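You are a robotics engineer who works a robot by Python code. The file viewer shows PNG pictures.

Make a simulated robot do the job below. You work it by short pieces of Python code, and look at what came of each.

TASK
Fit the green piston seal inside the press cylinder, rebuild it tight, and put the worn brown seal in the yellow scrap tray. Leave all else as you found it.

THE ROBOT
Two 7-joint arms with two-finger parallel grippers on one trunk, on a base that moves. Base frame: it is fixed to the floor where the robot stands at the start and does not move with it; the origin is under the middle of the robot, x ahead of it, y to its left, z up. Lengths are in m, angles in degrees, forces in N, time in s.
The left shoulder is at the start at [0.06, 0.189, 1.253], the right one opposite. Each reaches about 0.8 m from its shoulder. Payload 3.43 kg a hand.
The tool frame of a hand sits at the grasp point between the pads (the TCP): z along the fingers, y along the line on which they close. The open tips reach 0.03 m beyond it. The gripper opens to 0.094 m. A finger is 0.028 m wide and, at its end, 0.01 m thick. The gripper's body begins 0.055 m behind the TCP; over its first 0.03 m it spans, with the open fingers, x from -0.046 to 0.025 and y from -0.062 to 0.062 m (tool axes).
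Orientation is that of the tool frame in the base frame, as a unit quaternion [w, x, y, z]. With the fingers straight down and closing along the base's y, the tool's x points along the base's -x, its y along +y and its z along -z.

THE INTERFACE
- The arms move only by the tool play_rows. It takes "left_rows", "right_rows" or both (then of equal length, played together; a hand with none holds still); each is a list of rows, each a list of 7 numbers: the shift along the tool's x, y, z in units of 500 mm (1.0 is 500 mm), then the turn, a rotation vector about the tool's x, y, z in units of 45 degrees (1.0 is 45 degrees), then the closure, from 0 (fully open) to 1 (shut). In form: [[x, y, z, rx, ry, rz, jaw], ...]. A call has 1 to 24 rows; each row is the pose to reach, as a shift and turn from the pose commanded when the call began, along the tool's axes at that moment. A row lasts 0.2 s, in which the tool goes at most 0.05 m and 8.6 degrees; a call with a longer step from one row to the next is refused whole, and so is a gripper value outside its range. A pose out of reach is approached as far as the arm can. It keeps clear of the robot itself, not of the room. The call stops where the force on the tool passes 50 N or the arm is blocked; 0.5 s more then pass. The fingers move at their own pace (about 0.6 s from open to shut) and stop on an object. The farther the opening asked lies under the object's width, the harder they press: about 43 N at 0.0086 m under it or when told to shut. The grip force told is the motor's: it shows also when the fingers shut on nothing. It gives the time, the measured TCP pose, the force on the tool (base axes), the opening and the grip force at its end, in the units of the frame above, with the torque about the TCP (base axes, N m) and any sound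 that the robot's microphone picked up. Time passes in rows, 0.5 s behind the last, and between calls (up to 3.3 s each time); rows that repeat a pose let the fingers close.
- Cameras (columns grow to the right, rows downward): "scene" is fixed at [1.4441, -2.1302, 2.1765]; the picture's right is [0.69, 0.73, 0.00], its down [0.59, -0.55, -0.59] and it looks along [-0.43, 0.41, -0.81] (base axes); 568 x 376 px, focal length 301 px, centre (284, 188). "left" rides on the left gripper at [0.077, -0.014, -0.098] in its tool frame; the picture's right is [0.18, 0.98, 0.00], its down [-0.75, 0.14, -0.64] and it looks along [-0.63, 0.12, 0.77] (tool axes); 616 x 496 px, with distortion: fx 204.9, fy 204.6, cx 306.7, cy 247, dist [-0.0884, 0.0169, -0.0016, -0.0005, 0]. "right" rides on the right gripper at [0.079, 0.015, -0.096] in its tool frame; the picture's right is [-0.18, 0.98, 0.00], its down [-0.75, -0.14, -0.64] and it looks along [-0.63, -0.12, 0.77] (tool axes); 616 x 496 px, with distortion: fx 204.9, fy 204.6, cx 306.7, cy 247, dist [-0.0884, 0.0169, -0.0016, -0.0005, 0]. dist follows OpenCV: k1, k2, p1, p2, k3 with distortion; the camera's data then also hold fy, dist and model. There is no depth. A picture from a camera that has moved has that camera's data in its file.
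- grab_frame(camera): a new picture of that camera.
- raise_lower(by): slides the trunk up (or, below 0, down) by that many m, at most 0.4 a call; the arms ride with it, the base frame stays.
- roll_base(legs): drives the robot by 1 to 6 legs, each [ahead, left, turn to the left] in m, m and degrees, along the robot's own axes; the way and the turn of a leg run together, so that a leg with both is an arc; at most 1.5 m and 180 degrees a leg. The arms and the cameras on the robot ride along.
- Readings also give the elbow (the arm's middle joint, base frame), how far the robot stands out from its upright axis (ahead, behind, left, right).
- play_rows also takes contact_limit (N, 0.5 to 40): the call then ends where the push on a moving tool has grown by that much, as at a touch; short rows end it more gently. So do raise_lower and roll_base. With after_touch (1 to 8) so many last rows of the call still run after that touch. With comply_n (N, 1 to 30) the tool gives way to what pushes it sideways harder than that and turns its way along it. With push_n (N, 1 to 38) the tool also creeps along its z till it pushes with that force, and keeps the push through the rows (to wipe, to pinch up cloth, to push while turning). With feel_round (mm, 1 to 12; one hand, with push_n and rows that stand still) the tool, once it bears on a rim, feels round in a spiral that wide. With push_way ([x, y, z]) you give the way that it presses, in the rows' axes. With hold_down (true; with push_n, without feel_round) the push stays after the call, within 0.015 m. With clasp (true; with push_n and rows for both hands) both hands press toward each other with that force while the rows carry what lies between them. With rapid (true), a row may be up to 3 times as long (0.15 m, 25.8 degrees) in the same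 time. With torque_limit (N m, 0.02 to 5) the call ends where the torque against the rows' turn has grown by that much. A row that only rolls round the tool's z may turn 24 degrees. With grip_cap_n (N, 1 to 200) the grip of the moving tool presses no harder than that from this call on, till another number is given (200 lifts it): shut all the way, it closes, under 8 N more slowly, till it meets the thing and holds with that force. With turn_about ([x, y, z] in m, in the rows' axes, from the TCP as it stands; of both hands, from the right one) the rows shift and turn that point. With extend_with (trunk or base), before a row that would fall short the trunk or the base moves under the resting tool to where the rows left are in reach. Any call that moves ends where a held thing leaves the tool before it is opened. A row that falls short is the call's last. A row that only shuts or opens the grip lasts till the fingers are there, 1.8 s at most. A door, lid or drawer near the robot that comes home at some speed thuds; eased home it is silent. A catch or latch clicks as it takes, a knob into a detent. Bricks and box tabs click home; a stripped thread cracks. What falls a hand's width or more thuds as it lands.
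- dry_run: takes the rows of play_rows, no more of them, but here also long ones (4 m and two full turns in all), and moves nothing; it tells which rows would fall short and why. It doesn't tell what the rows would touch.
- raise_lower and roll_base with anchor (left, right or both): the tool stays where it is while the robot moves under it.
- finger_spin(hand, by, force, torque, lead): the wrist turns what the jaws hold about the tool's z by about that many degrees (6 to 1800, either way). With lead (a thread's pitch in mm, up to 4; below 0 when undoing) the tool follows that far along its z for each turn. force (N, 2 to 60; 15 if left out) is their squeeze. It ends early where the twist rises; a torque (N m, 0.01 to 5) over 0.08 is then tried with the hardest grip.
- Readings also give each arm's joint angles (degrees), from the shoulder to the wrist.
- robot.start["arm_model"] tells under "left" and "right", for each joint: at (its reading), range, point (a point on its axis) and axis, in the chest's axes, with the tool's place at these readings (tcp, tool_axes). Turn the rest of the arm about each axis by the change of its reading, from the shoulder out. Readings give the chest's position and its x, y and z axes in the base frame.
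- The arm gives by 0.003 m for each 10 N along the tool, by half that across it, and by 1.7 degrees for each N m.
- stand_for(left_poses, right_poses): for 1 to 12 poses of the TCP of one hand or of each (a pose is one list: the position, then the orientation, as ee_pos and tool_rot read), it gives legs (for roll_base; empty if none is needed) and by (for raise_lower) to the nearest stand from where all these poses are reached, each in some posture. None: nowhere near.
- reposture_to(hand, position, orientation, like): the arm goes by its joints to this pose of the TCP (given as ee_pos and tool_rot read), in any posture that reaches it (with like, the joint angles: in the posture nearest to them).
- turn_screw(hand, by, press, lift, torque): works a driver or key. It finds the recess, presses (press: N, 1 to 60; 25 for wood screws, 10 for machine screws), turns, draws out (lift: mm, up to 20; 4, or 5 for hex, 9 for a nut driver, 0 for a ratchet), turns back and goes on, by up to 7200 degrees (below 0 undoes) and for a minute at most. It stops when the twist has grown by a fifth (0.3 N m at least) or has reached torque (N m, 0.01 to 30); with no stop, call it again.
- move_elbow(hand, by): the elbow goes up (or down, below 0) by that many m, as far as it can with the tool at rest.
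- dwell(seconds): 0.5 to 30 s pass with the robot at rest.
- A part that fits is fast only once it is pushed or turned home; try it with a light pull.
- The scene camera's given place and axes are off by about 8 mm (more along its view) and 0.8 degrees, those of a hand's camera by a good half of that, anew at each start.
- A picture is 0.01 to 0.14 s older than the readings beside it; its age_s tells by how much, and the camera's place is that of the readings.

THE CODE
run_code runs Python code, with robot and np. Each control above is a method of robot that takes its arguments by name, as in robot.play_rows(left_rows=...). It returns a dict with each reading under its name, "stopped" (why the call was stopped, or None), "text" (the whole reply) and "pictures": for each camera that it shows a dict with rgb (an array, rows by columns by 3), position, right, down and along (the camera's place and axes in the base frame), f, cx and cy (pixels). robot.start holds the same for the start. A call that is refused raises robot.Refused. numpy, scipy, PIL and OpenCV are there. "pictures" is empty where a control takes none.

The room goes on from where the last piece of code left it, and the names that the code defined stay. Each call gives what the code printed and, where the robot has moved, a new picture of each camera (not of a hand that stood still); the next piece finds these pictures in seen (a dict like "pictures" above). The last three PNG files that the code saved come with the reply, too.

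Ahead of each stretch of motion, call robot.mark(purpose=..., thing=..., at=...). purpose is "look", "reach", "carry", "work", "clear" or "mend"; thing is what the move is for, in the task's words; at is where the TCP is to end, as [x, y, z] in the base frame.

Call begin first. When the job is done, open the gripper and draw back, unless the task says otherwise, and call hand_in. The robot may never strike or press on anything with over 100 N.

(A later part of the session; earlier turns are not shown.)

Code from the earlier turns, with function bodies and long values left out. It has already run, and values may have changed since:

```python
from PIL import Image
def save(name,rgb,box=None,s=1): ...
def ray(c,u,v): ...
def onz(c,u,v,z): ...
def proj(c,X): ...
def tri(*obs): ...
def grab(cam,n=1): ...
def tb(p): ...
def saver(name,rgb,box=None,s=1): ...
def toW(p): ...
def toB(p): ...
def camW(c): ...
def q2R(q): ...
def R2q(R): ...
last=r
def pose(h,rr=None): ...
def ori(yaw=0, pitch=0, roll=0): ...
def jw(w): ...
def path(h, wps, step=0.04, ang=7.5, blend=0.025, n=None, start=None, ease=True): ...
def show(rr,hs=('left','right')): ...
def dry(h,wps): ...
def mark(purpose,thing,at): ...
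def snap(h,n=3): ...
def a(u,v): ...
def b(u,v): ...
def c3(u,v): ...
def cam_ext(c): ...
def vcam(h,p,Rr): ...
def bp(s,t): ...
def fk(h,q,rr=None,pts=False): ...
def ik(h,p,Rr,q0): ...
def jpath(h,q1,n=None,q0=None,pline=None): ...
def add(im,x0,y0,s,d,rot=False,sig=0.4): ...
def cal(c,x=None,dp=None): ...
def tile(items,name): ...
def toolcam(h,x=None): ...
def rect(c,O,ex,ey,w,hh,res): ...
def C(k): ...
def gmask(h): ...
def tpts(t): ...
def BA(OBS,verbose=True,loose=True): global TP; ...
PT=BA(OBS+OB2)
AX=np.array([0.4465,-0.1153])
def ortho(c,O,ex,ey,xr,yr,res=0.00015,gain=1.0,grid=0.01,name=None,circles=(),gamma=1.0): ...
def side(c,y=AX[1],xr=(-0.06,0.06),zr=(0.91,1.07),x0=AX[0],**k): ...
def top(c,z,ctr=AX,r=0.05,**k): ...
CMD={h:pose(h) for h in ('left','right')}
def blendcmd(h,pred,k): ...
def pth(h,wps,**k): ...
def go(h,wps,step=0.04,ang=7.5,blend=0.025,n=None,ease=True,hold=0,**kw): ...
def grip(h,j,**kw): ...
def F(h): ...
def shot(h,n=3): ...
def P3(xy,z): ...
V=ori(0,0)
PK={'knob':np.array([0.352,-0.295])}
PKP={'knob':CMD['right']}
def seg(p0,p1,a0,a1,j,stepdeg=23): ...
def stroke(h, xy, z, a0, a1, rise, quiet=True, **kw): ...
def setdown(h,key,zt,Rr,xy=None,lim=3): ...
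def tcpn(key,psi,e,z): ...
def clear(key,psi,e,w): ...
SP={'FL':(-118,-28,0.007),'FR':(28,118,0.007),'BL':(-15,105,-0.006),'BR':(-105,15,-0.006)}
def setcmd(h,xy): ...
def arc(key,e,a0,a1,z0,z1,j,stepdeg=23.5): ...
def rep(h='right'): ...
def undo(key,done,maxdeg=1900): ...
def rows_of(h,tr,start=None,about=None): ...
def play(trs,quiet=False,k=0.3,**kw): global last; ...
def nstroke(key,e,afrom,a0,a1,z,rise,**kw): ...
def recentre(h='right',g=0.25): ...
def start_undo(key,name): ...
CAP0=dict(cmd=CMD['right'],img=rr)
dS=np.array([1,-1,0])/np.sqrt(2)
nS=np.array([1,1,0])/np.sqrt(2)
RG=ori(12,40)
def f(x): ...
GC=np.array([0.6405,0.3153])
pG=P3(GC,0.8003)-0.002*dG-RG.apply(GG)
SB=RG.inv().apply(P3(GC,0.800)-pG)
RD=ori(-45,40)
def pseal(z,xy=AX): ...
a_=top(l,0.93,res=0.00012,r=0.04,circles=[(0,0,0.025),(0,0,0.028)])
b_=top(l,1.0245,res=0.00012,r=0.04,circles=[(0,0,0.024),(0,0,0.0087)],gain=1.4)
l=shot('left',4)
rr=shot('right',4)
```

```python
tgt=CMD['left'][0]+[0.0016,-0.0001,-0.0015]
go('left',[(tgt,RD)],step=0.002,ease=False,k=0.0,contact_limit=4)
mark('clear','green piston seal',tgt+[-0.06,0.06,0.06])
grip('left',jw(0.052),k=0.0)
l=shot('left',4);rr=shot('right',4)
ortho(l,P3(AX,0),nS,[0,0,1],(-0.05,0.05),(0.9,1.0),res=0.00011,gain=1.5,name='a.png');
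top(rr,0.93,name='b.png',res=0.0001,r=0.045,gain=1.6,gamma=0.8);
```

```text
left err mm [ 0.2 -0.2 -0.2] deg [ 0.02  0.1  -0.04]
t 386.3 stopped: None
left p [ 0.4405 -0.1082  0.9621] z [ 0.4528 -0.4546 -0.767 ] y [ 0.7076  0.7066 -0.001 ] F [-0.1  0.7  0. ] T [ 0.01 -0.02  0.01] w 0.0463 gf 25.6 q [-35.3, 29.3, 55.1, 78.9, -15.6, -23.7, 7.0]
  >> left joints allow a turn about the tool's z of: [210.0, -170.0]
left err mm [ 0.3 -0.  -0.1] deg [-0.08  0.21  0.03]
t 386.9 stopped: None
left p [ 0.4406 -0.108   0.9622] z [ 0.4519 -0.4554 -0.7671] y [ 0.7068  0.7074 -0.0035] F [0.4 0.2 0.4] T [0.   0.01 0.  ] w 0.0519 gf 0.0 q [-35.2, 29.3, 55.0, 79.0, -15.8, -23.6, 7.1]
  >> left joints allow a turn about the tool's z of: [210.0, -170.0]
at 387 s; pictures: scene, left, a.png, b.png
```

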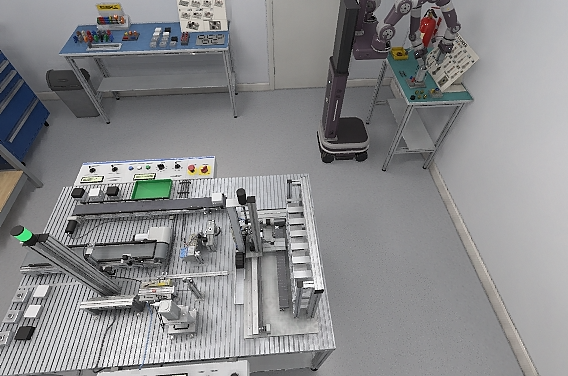

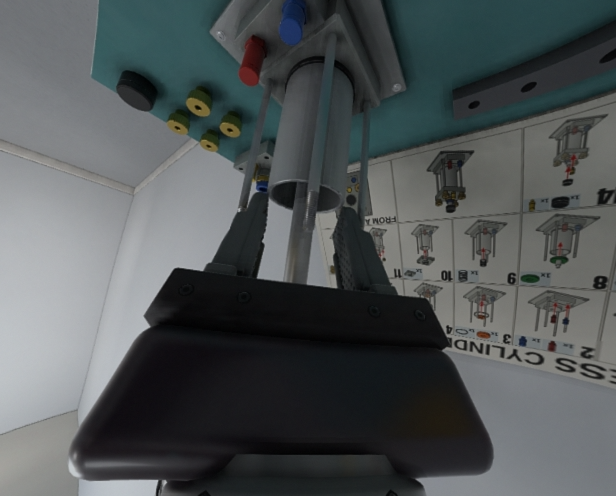

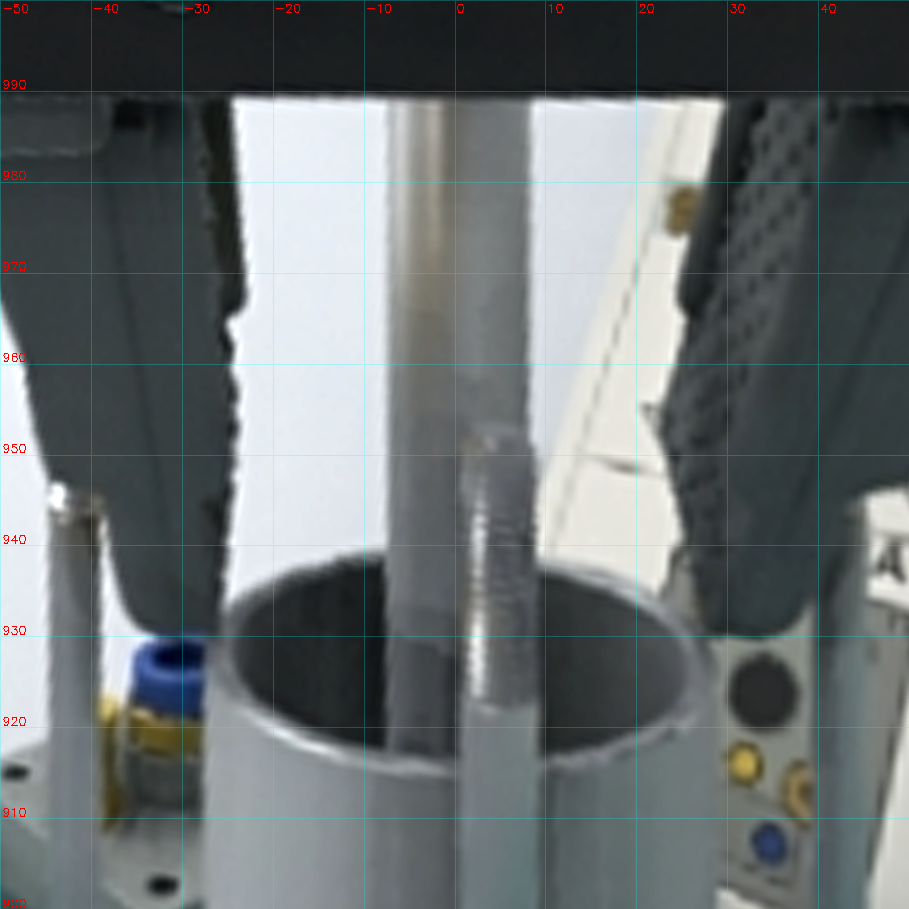

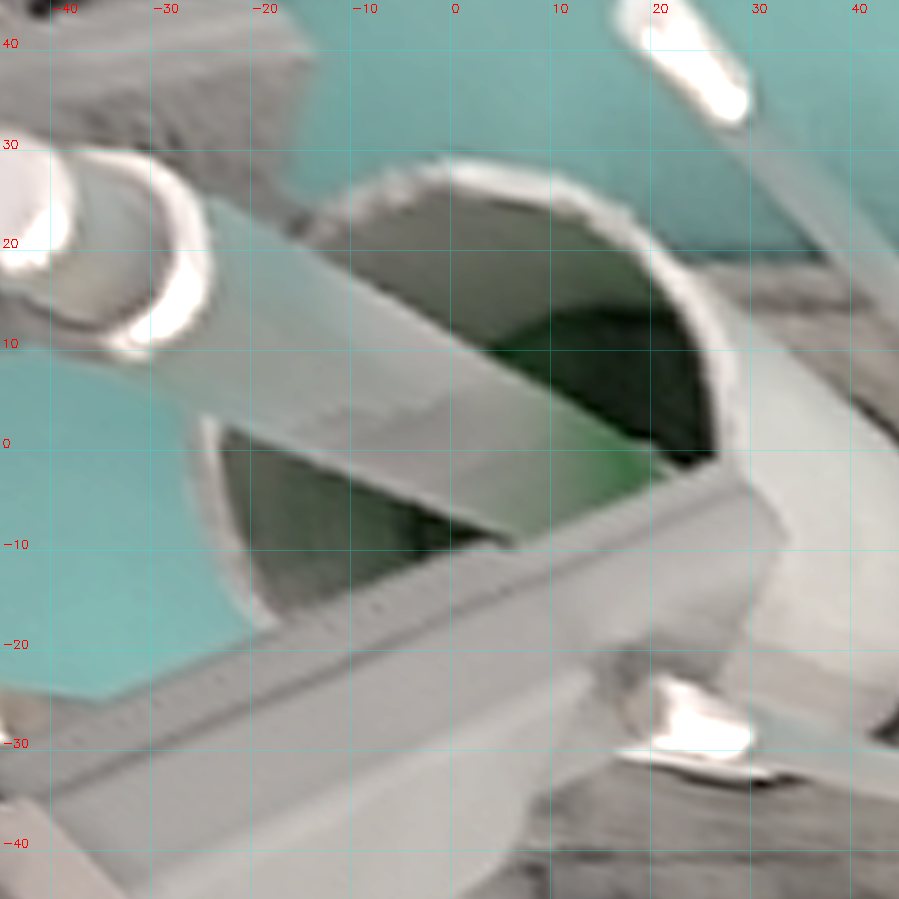

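```python
mark('clear','green piston seal',[0.446,0.06,1.0])
p=CMD['left'][0]
go('left',[(p-0.03*dS+[0,0,0.025],RD),(p-0.07*dS+[0,0,0.04],ori(-52,48)),([0.446,0.06,1.0],ori(-90,75),0.0)],blend=0.02,k=0.3)
rr=shot('right',6);l=shot('left',4)
top(rr,0.8875,name='a.png',res=0.0001,r=0.04,gain=2.0,gamma=0.7,circles=[(0.0013,0.001,0.024),(0.0013,0.001,0.008)]);
side(l,name='b.png',gain=1.4,zr=(0.9,1.03));
```

```text
left err mm [0.1 0.7 0.9] deg [0.24 0.19 0.07]
t 389.5 stopped: None
left p [0.4461 0.0607 1.0009] z [ 0.0004 -0.9648 -0.2629] y [ 1.      0.0013 -0.0033] F [-0.2  0.2  0.8] T [0.   0.   0.02] w 0.0938 gf 0.1 q [10.4, 48.6, 46.8, 66.6, -104.4, -78.6, 18.0]
  >> left joints allow a turn about the tool's z of: [210.0, -160.0]
at 390 s; pictures: scene, left, a.png, b.png
```

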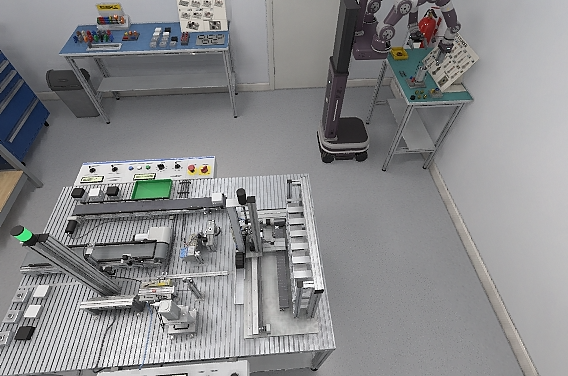

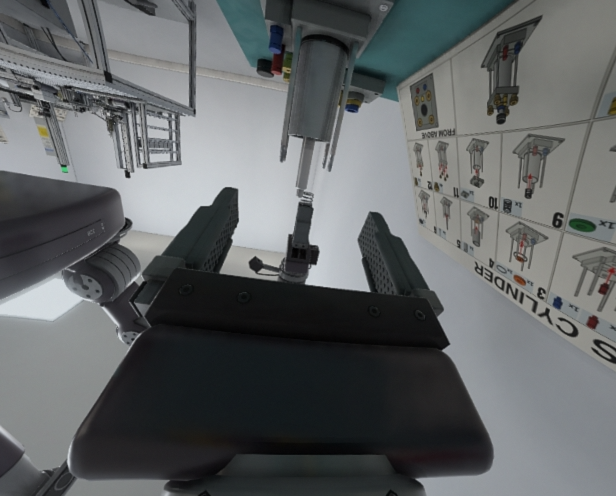

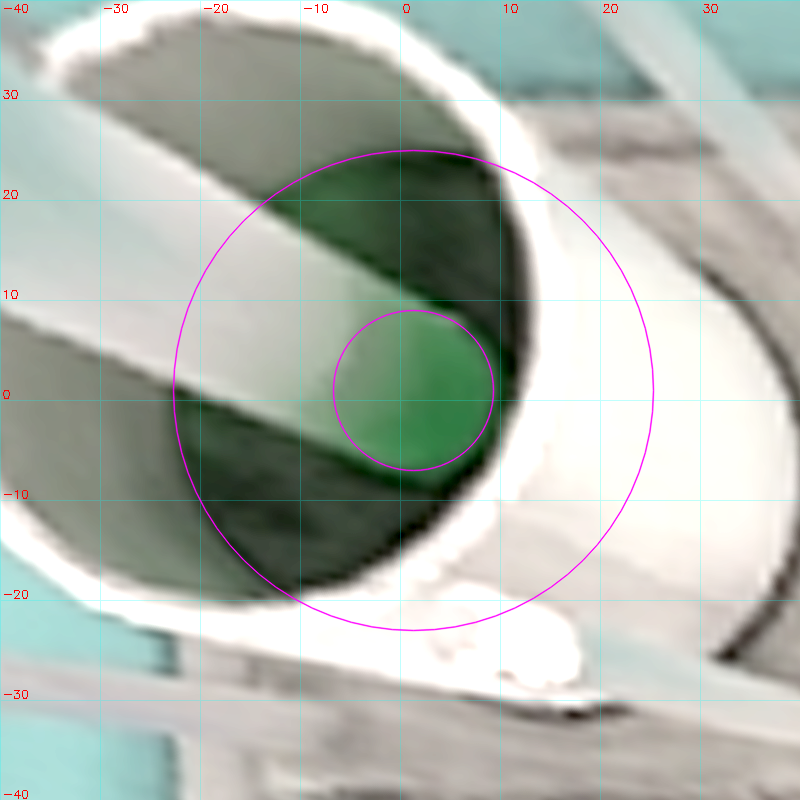

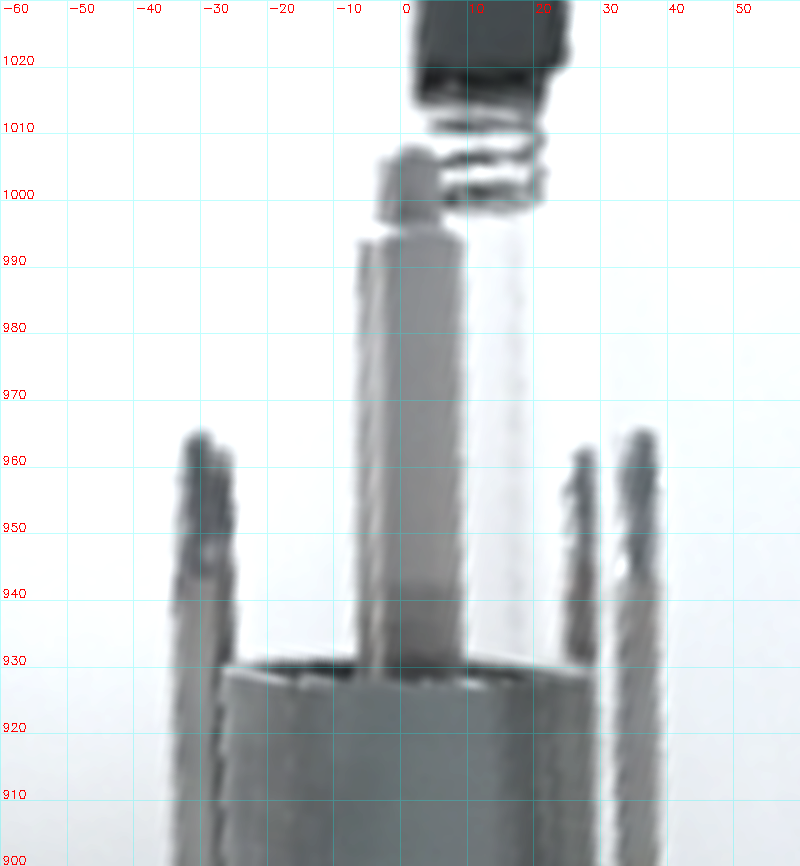

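```python
mark('carry','spring',P3(AX,0.962))
go('right',[([0.455,-0.16,1.082],V),(P3(AX,1.078),V),(P3(AX,1.068),V)],blend=0.02,step=0.03,k=0.3)
rr=shot('right',4);l=shot('left',4)
side(l,name='b.png',gain=1.4,zr=(0.95,1.06),xr=(-0.045,0.045),res=0.00012);
top(rr,1.007,name='a.png',res=0.0001,r=0.035,circles=[(0,0,0.0045)]);
```

```text
right err mm [0.9 0.5 1.9] deg [-0.15 -0.06  0.  ]
t 391.2 stopped: None
right p [ 0.4474 -0.1148  1.0699] z [ 0.001  -0.0027 -1.    ] y [-0.      1.     -0.0027] F [-0.3  0.1  0.6] T [-0.03 -0.03  0.02] w 0.0238 gf 25.9 q [-11.1, 19.0, 32.9, 90.2, -0.4, 37.8, 11.3]
  >> right joints allow a turn about the tool's z of: [160.0, -180.0]
at 391 s; pictures: scene, right, b.png, a.png
```

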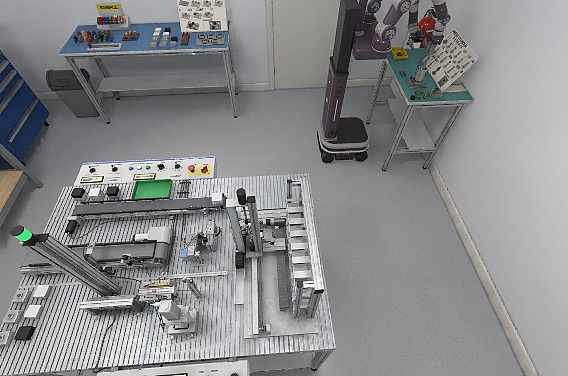

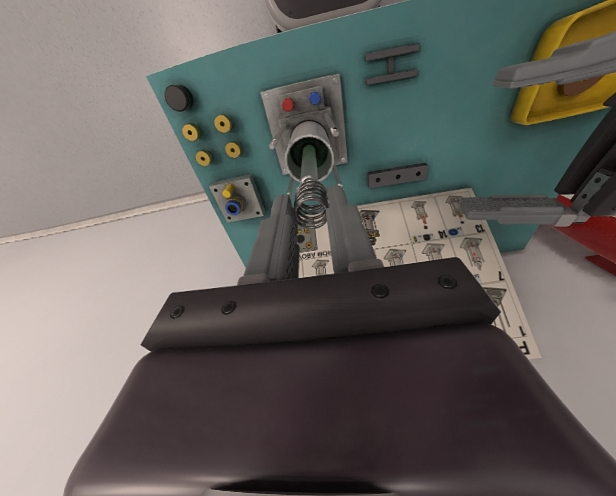

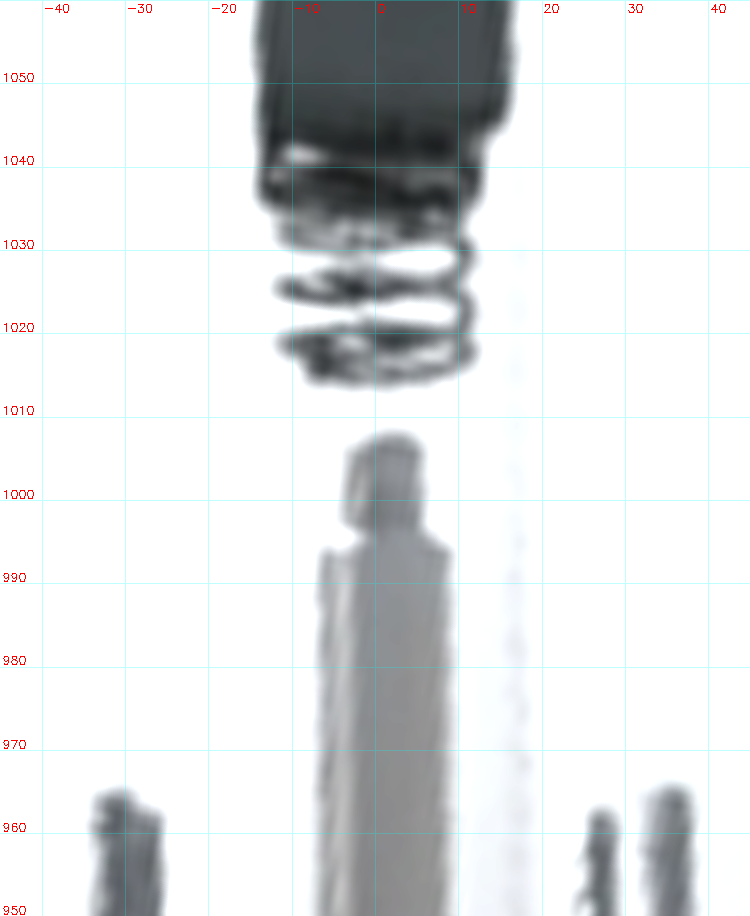

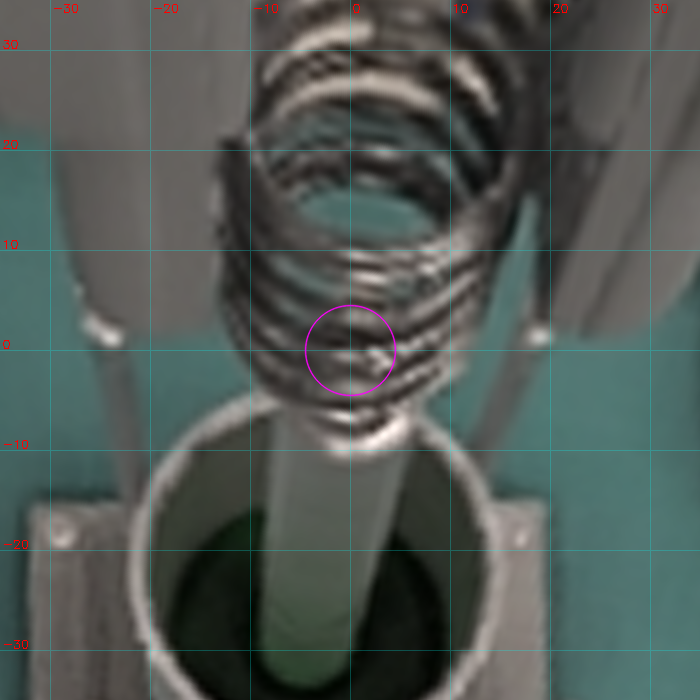

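```python
q=CMD['right'][0][:2]+[0.0008,0]
go('right',[(P3(q,1.06),V),(P3(q,0.9625),V)],step=0.005,blend=0,ease=False,k=0.1,contact_limit=4)
if not last['stopped']:
    mark('clear','spring',P3(AX,1.05))
    grip('right',jw(0.032),k=0.1,quiet=True);rep()
    go('right',[(P3(AX,1.05),V),([0.485,-0.16,1.052],V,jw(0.05))],blend=0.008,step=0.03,k=0.2,quiet=True);rep()
rr=shot('right',5)
top(rr,0.9215,name='a.png',res=0.0001,r=0.04,gain=1.6,gamma=0.8,circles=[(0,0,0.012)]);
```

```text
right err mm [-1.3 -0.9 -0.4] deg [-0.36  0.04  0.  ]
t 396.1 stopped: None
right p [ 0.4462 -0.116   0.9621] z [-0.0007 -0.0063 -1.    ] y [-0.      1.     -0.0063] F [-0.   0.6  0.3] T [-0.01  0.01  0.02] w 0.0238 gf 24.9 q [-10.9, 32.6, 38.4, 84.2, -0.6, 24.6, 11.4]
  >> right joints allow a turn about the tool's z of: [160.0, -180.0]
t 396.6 zc 0.9626 e [-1.4  0.3  1.3] F [ 0.4  0.  -0.2] Tz 0.03 w 0.0319  []
t 398.3 zc 1.0522 e [-1.1 -1.8  0.6] F [1.3 0.  0.5] Tz 0.0 w 0.0502  []
at 398 s; pictures: scene, right, a.png
```

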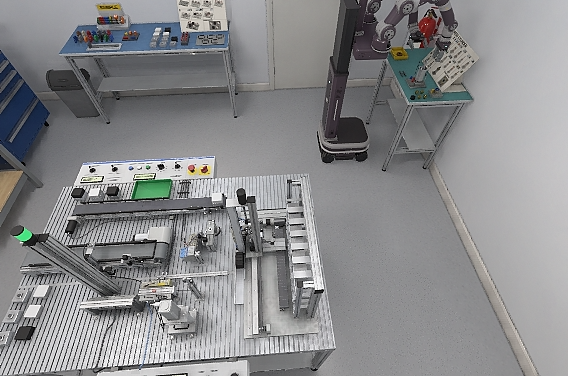

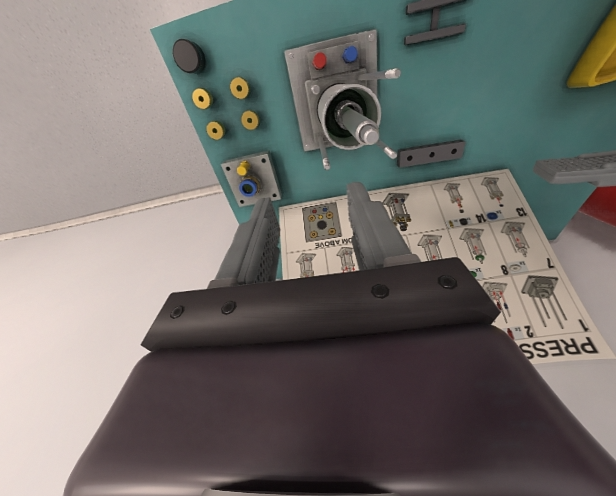

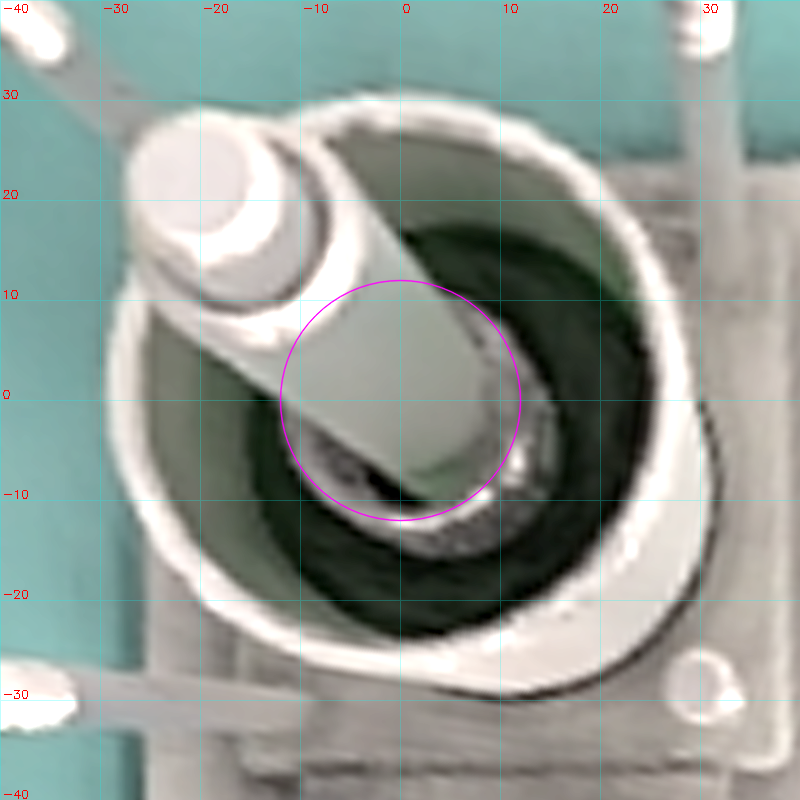

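```python
zc=PKP['cap'][0][2];print(PKP['cap'][0])
mark('reach','end cap of the press cylinder',P3(PK['cap'],zc))
go('right',[([0.52,-0.25,1.02],V,0.0),(P3(PK['cap'],0.92),V),(P3(PK['cap'],0.8405),V)],blend=0.04,k=0.2,step=0.035)
rr=shot('right',4)
def tooltop(c,zt,r=0.05,ctr=(0,0),**k):
    t=toolcam(c['hand']);t['rgb']=c['rgb']
    return ortho(t,[ctr[0],ctr[1],zt],[0,-1,0],[-1,0,0],(-r,r),(-r,r),**k)
HC=[(sx*.03,sy*.0302,.0037) for sx in (1,-1) for sy in (1,-1)]
Image.fromarray(np.hstack([tooltop(c,0.0155,res=0.00013,circles=HC) for c in (CAP0['img'],rr)])).save('a.png')
```

```text
[ 0.525  -0.265   0.8413]
right err mm [ 0.7 -2.3  1.3] deg [-0.05 -0.1   0.15]
t 400.7 stopped: None
right p [ 0.5257 -0.2673  0.8418] z [ 0.0018 -0.0008 -1.    ] y [-0.0027  1.     -0.0008] F [-0.5  0.4 -0.2] T [-0.01 -0.01 -0.04] w 0.0942 gf 0.0 q [9.6, 66.9, 27.8, 54.6, 0.1, 30.5, -9.8]
  >> right joints allow a turn about the tool's z of: [180.0, -160.0]
at 401 s; pictures: scene, right, a.png
```

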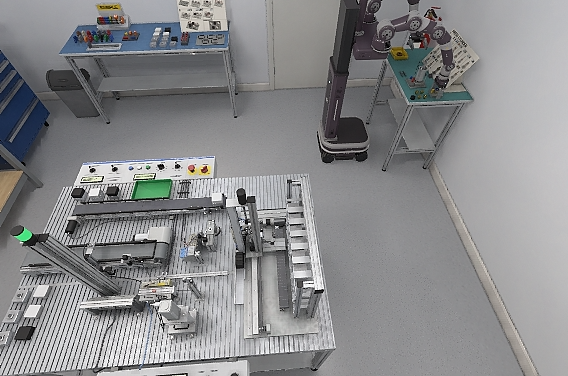

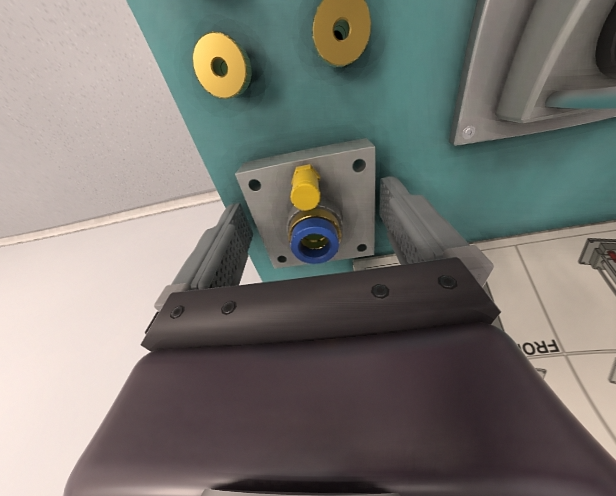

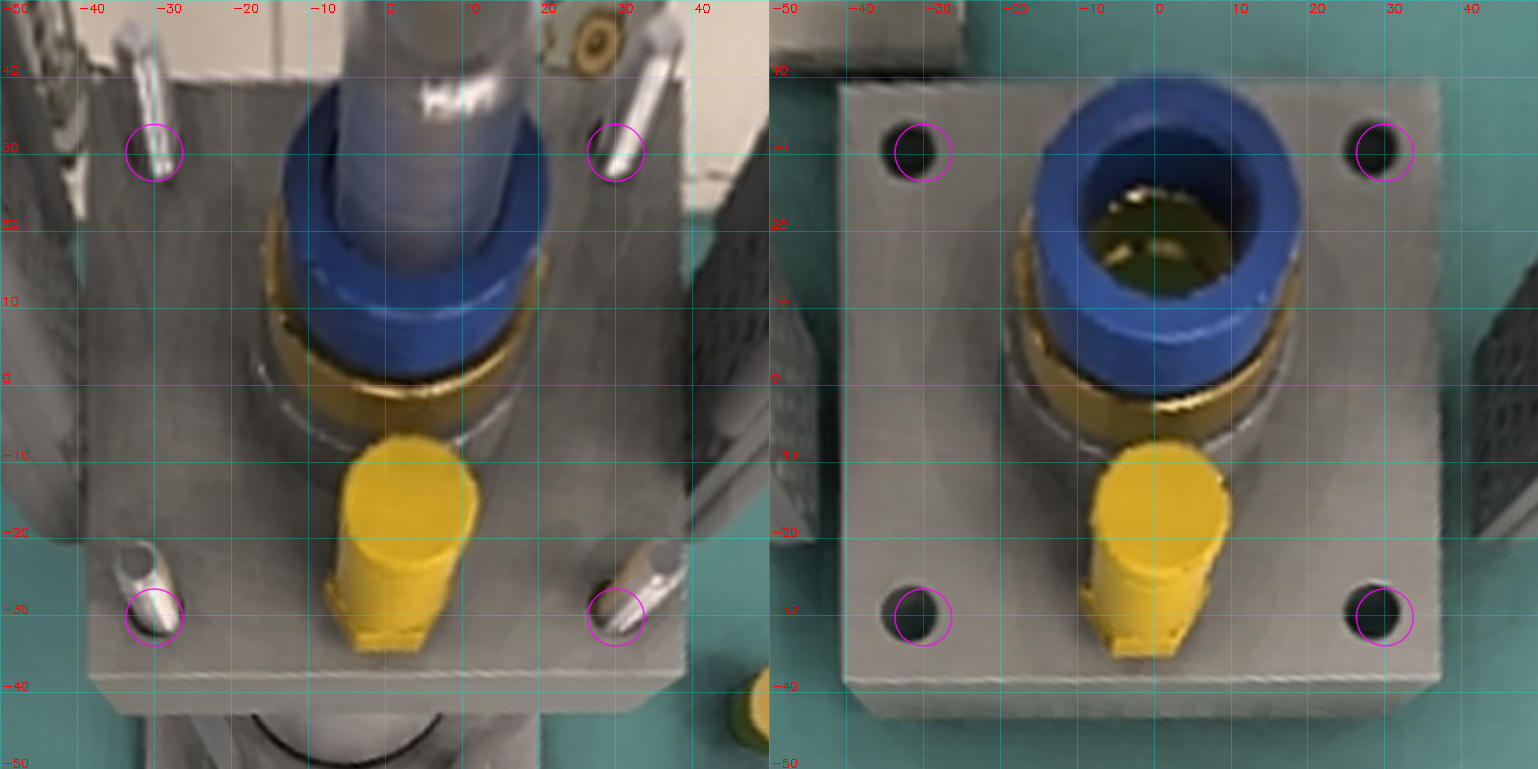

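```python
p=CMD['right'][0]+[0.0003,0.0017,0]
play({'right':[(p,V,jw(0.088)),(p,V,jw(0.06))]},k=0.0,quiet=True);rep()
mark('carry','end cap of the press cylinder',P3(AX,0.965))
go('right',[(P3(PK['cap'],0.93),V),([0.51,-0.24,1.066],V),(P3(AX,1.068),V),(P3(AX,1.054),V)],blend=0.035,k=0.3,step=0.035)
rr=shot('right',4);l=shot('left',4)
side(l,name='b.png',gain=1.5,zr=(0.92,1.06));
Image.fromarray(np.hstack([tooltop(rr,0.0155,res=0.00013,circles=HC),top(rr,0.8495,res=0.00013,ctr=AX+[-0.03,0],circles=[(-(PT[k][1]-AX[1]),PT[k][0]-AX[0]+0.03,0.006) for k in ('blue',)])])).save('a.png')
```

```text
t 401.3 zc 0.8408 e [-0.2 -1.5  0.2] F [-0.1 -2.7 -0.3] Tz -0.01 w 0.0776  []
right err mm [0.2 2.1 0.3] deg [0.   0.   0.15]
t 404.2 stopped: None
right p [ 0.4467 -0.1132  1.0543] z [ 0.  0. -1.] y [-0.0027  1.      0.    ] F [ 0.1  0.5 -3.3] T [ 0.01 -0.02 -0.01] w 0.0776 gf 43.1 q [-11.1, 21.0, 33.6, 89.6, 0.0, 35.6, 10.9]
  >> right joints allow a turn about the tool's z of: [160.0, -180.0]
at 404 s; pictures: scene, right, b.png, a.png
```

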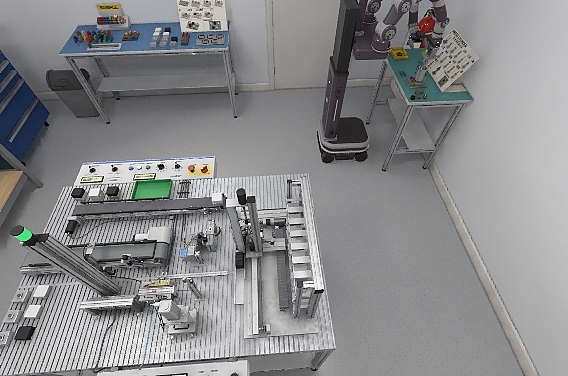

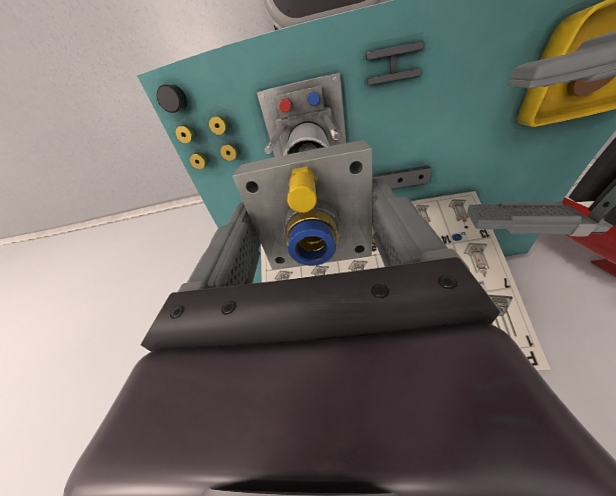

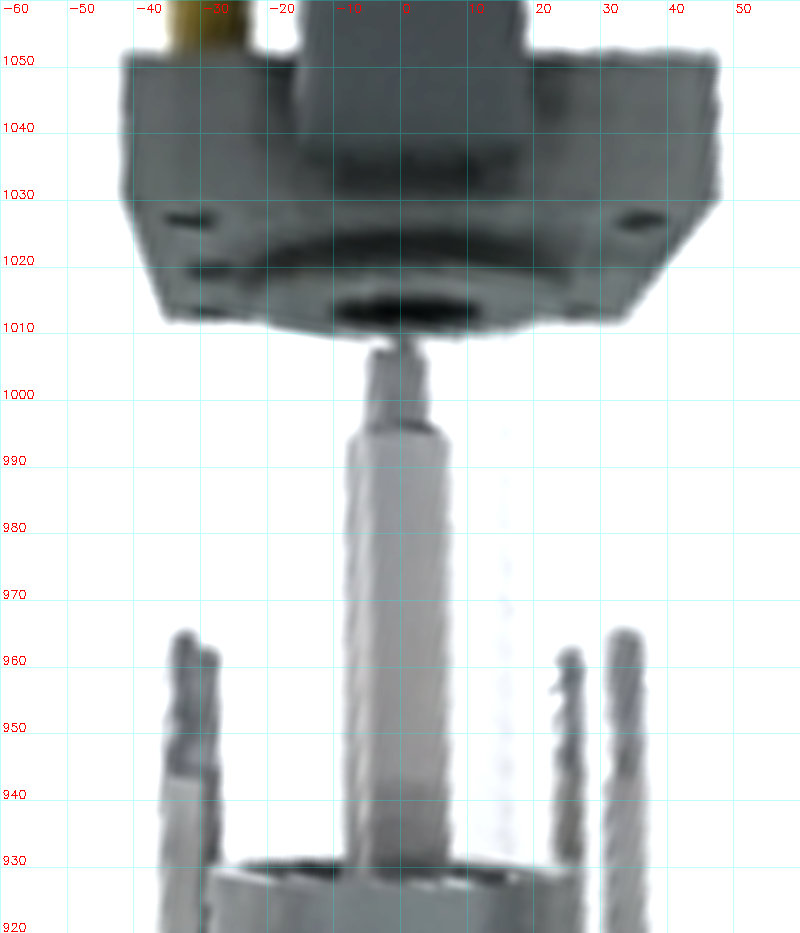

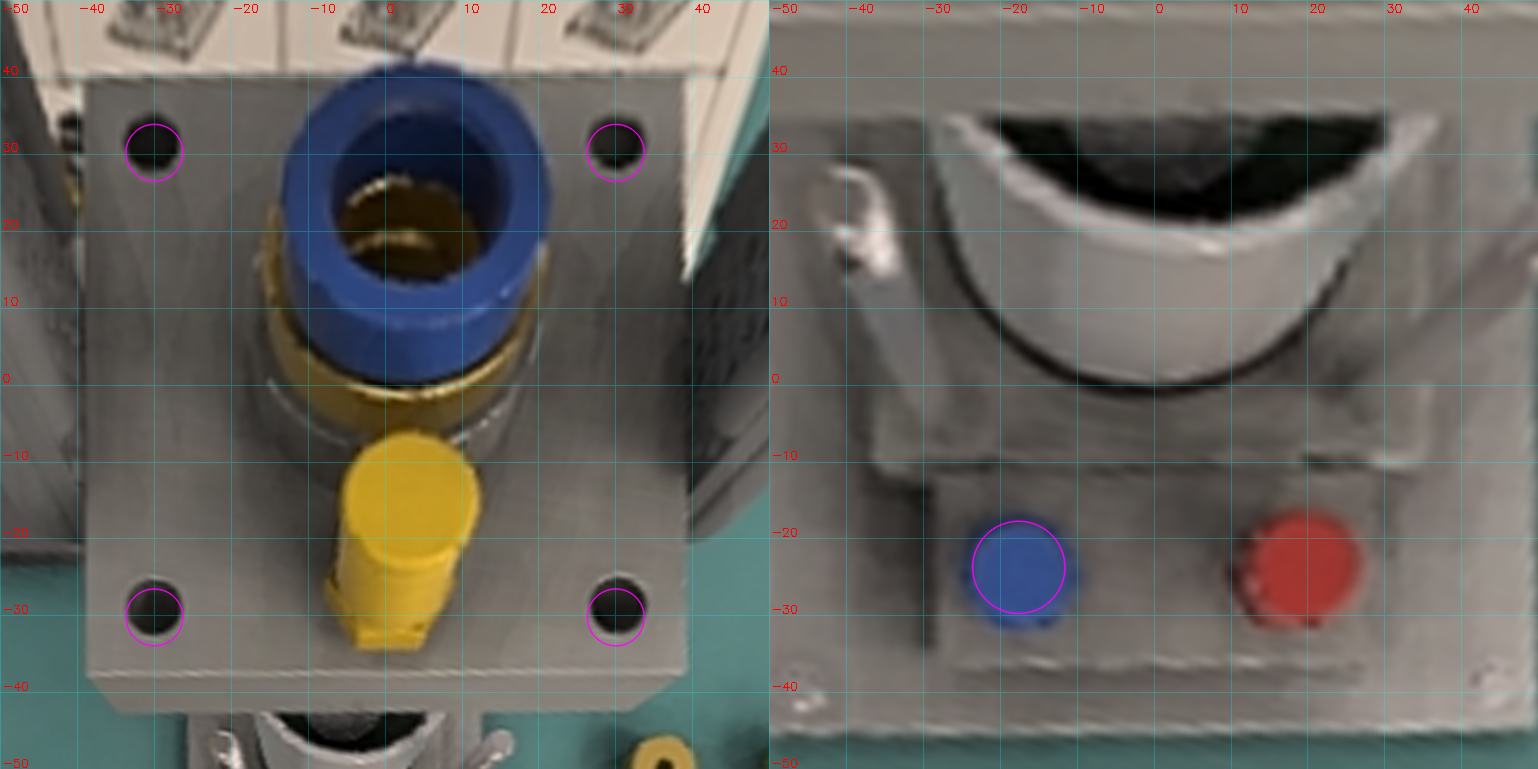

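```python
top(rr,0.964,name='c.png',res=0.00012,r=0.045,circles=[(sx*.03,sy*.0302,.003) for sx in (1,-1) for sy in (1,-1)]);
q=CMD['right'][0][:2]+[-0.0013,-0.002]
go('right',[(P3(q,1.049),V),(P3(q,1.005),V)],step=0.004,blend=0,ease=False,k=0.0,contact_limit=6)
rr=shot('right',4);l=shot('left',4)
side(l,y=-0.0853,name='b.png',gain=1.6,zr=(0.92,1.0),res=0.00012);
top(rr,0.8495,res=0.00013,ctr=AX+[-0.03,0],circles=[(-(PT[k][1]-AX[1]),PT[k][0]-AX[0]+0.03,0.006) for k in ('blue',)],name='a.png');
```

```text
right err mm [ 0.2  0.6 -0.8] deg [0.   0.   0.15]
t 407.2 stopped: None
right p [ 0.4455 -0.116   1.0042] z [ 0.  0. -1.] y [-0.0027  1.      0.    ] F [-0.  -0.3 -4.3] T [0.02 0.03 0.01] w 0.0776 gf 43.0 q [-10.7, 26.5, 36.6, 87.7, -0.1, 29.0, 10.6]
  >> right joints allow a turn about the tool's z of: [160.0, -180.0]
at 407 s; pictures: scene, right, c.png, b.png, a.png
```

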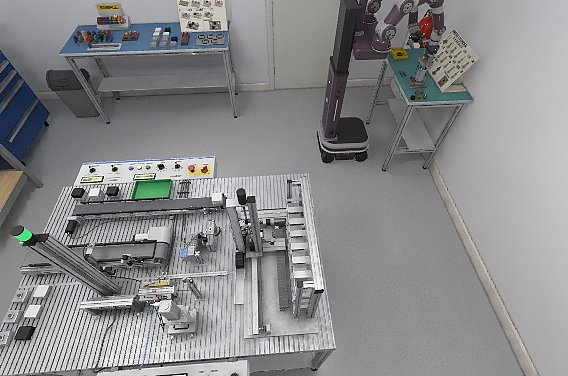

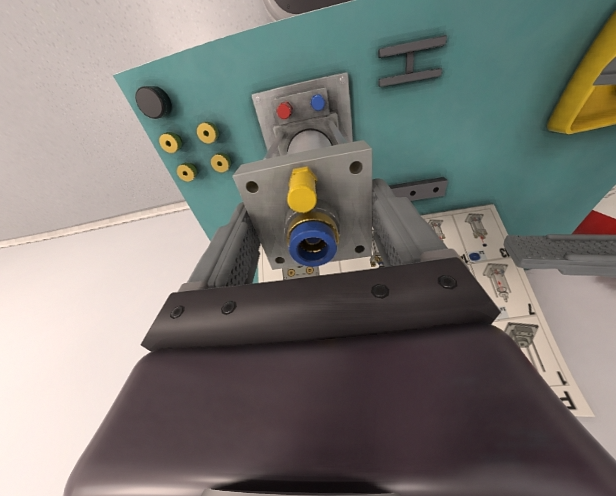

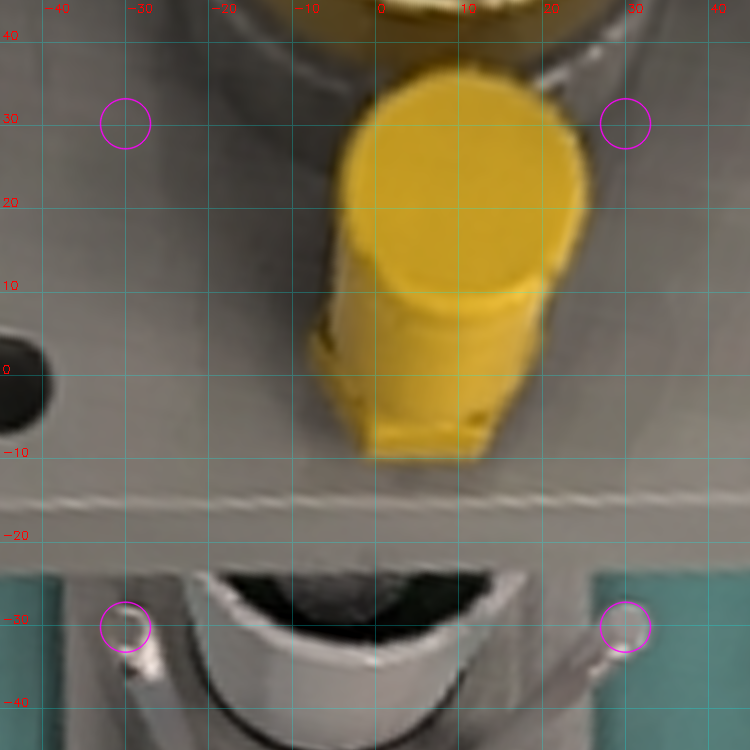

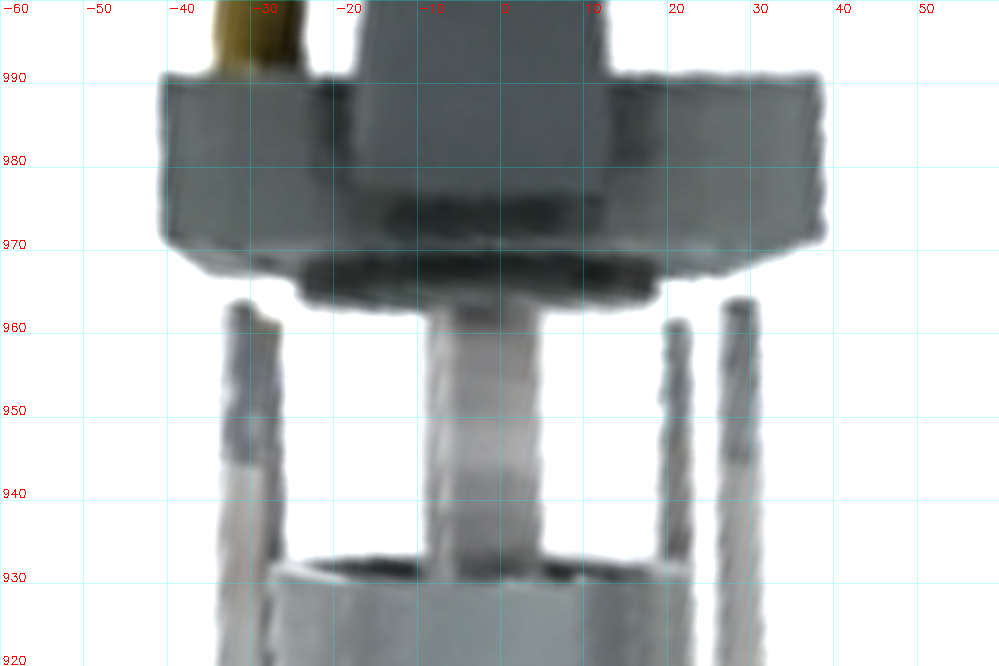

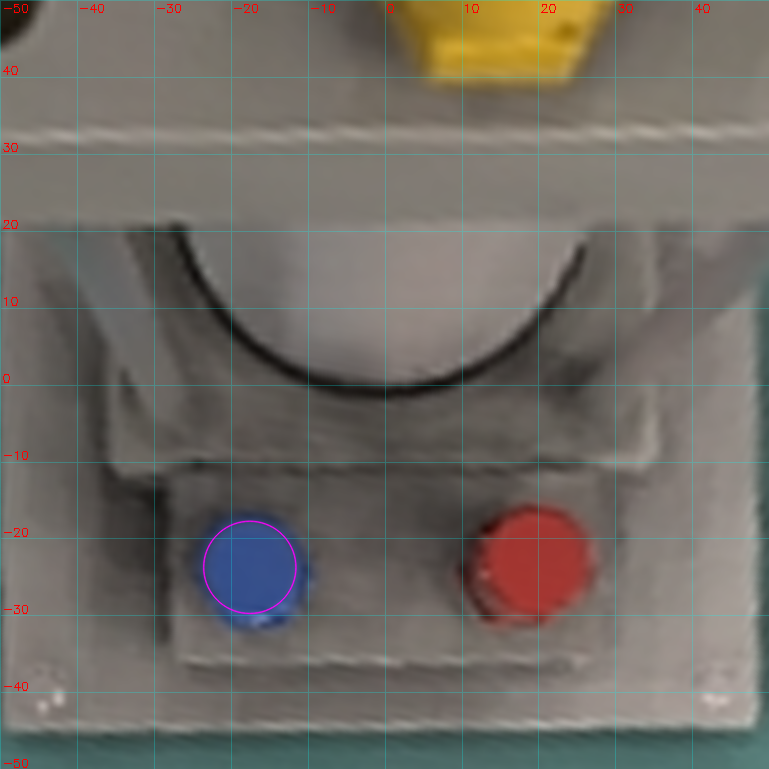

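```python
q=CMD['right'][0][:2]+[0.0001,0.0005]
go('right',[(P3(q,1.002),V),(P3(q,0.961),V)],step=0.003,blend=0,ease=False,k=0.0,contact_limit=12)
rr=shot('right',4);l=shot('left',4)
side(l,y=-0.0853,name='b.png',gain=1.6,zr=(0.91,1.0),res=0.00012);
```

```text
right err mm [ 0.2 -0.7  4.4] deg [-0.05 -0.1   0.15]
t 410.5 stopped: None
right p [ 0.4455 -0.1169  0.9654] z [ 0.0018 -0.0008 -1.    ] y [-0.0027  1.     -0.0008] F [ 0.6 -2.   7. ] T [-0.01  0.08  0.02] w 0.0776 gf 42.6 q [-10.8, 32.4, 38.2, 84.5, -0.1, 24.7, 10.7]
  >> right joints allow a turn about the tool's z of: [160.0, -180.0]
at 410 s; pictures: scene, right, b.png
```

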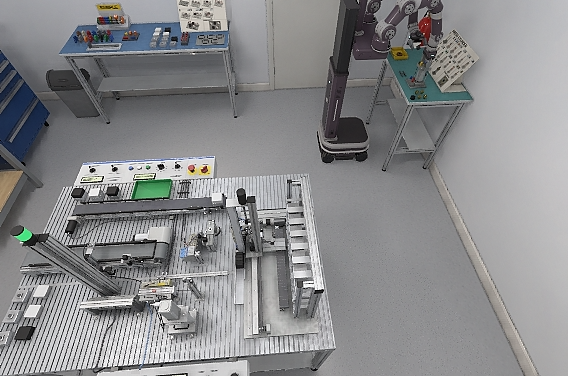

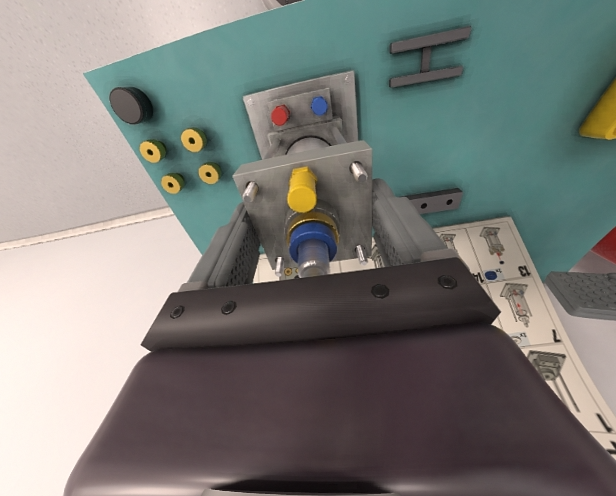

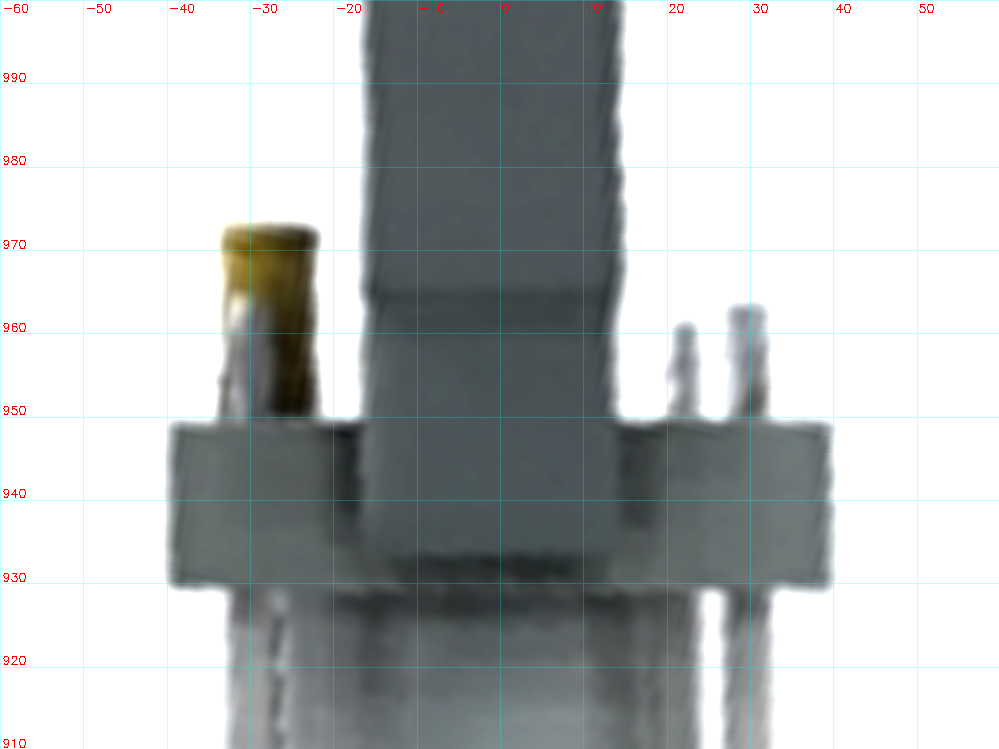

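```python
NP={'BR':np.array([0.44,-0.295]),'BL':np.array([0.44,-0.24]),'FL':np.array([0.397,-0.24]),'FR':np.array([0.397,-0.295])}
NN={'BR':'far right nut of the press cylinder','BL':'far left nut of the press cylinder','FL':'near left nut of the press cylinder','FR':'near right nut of the press cylinder'}
mark('clear','end cap of the press cylinder',P3(AX,1.05))
p=CMD['right'][0]+[0,0,0.002]
play({'right':[(p,V,jw(0.077)),(p,V,0.0)]},k=0.0,quiet=True);rep()
key='BR';e=SP[key][2];pk=NP[key]+[-e,0]
mark('reach',NN[key],P3(pk,0.842))
go('right',[(P3(AX,1.05),V),([0.446,-0.26,1.045],V,jw(0.05)),(P3(pk,0.92),V,jw(0.036)),(P3(pk,0.842),V,jw(0.034))],blend=0.025,k=0.3)
rr=shot('right',3)
tooltop(rr,0.021,r=0.03,res=0.0001,circles=[(0,e,0.012),(0,e,0.0035)],name='a.png');
```

```text
t 411.2 zc 0.9630 e [-0.9  0.4  0.5] F [-0.6 -0.2 -0.1] Tz 0.03 w 0.0932  []
right err mm [ 0.6  0.4 -1.2] deg [ 0.1   0.21 -0.1 ]
t 414.2 stopped: None
right p [ 0.4466 -0.2946  0.8408] z [-0.0036  0.0017 -1.    ] y [0.0018 1.     0.0017] F [ 0.9  0.1 -0.5] T [-0.07 -0.02  0.05] w 0.0336 gf 0.1 q [15.5, 54.8, 38.6, 69.4, 0.1, 17.4, -15.5]
  >> right joints allow a turn about the tool's z of: [180.0, -150.0]
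at 414 s; pictures: scene, right, a.png
```

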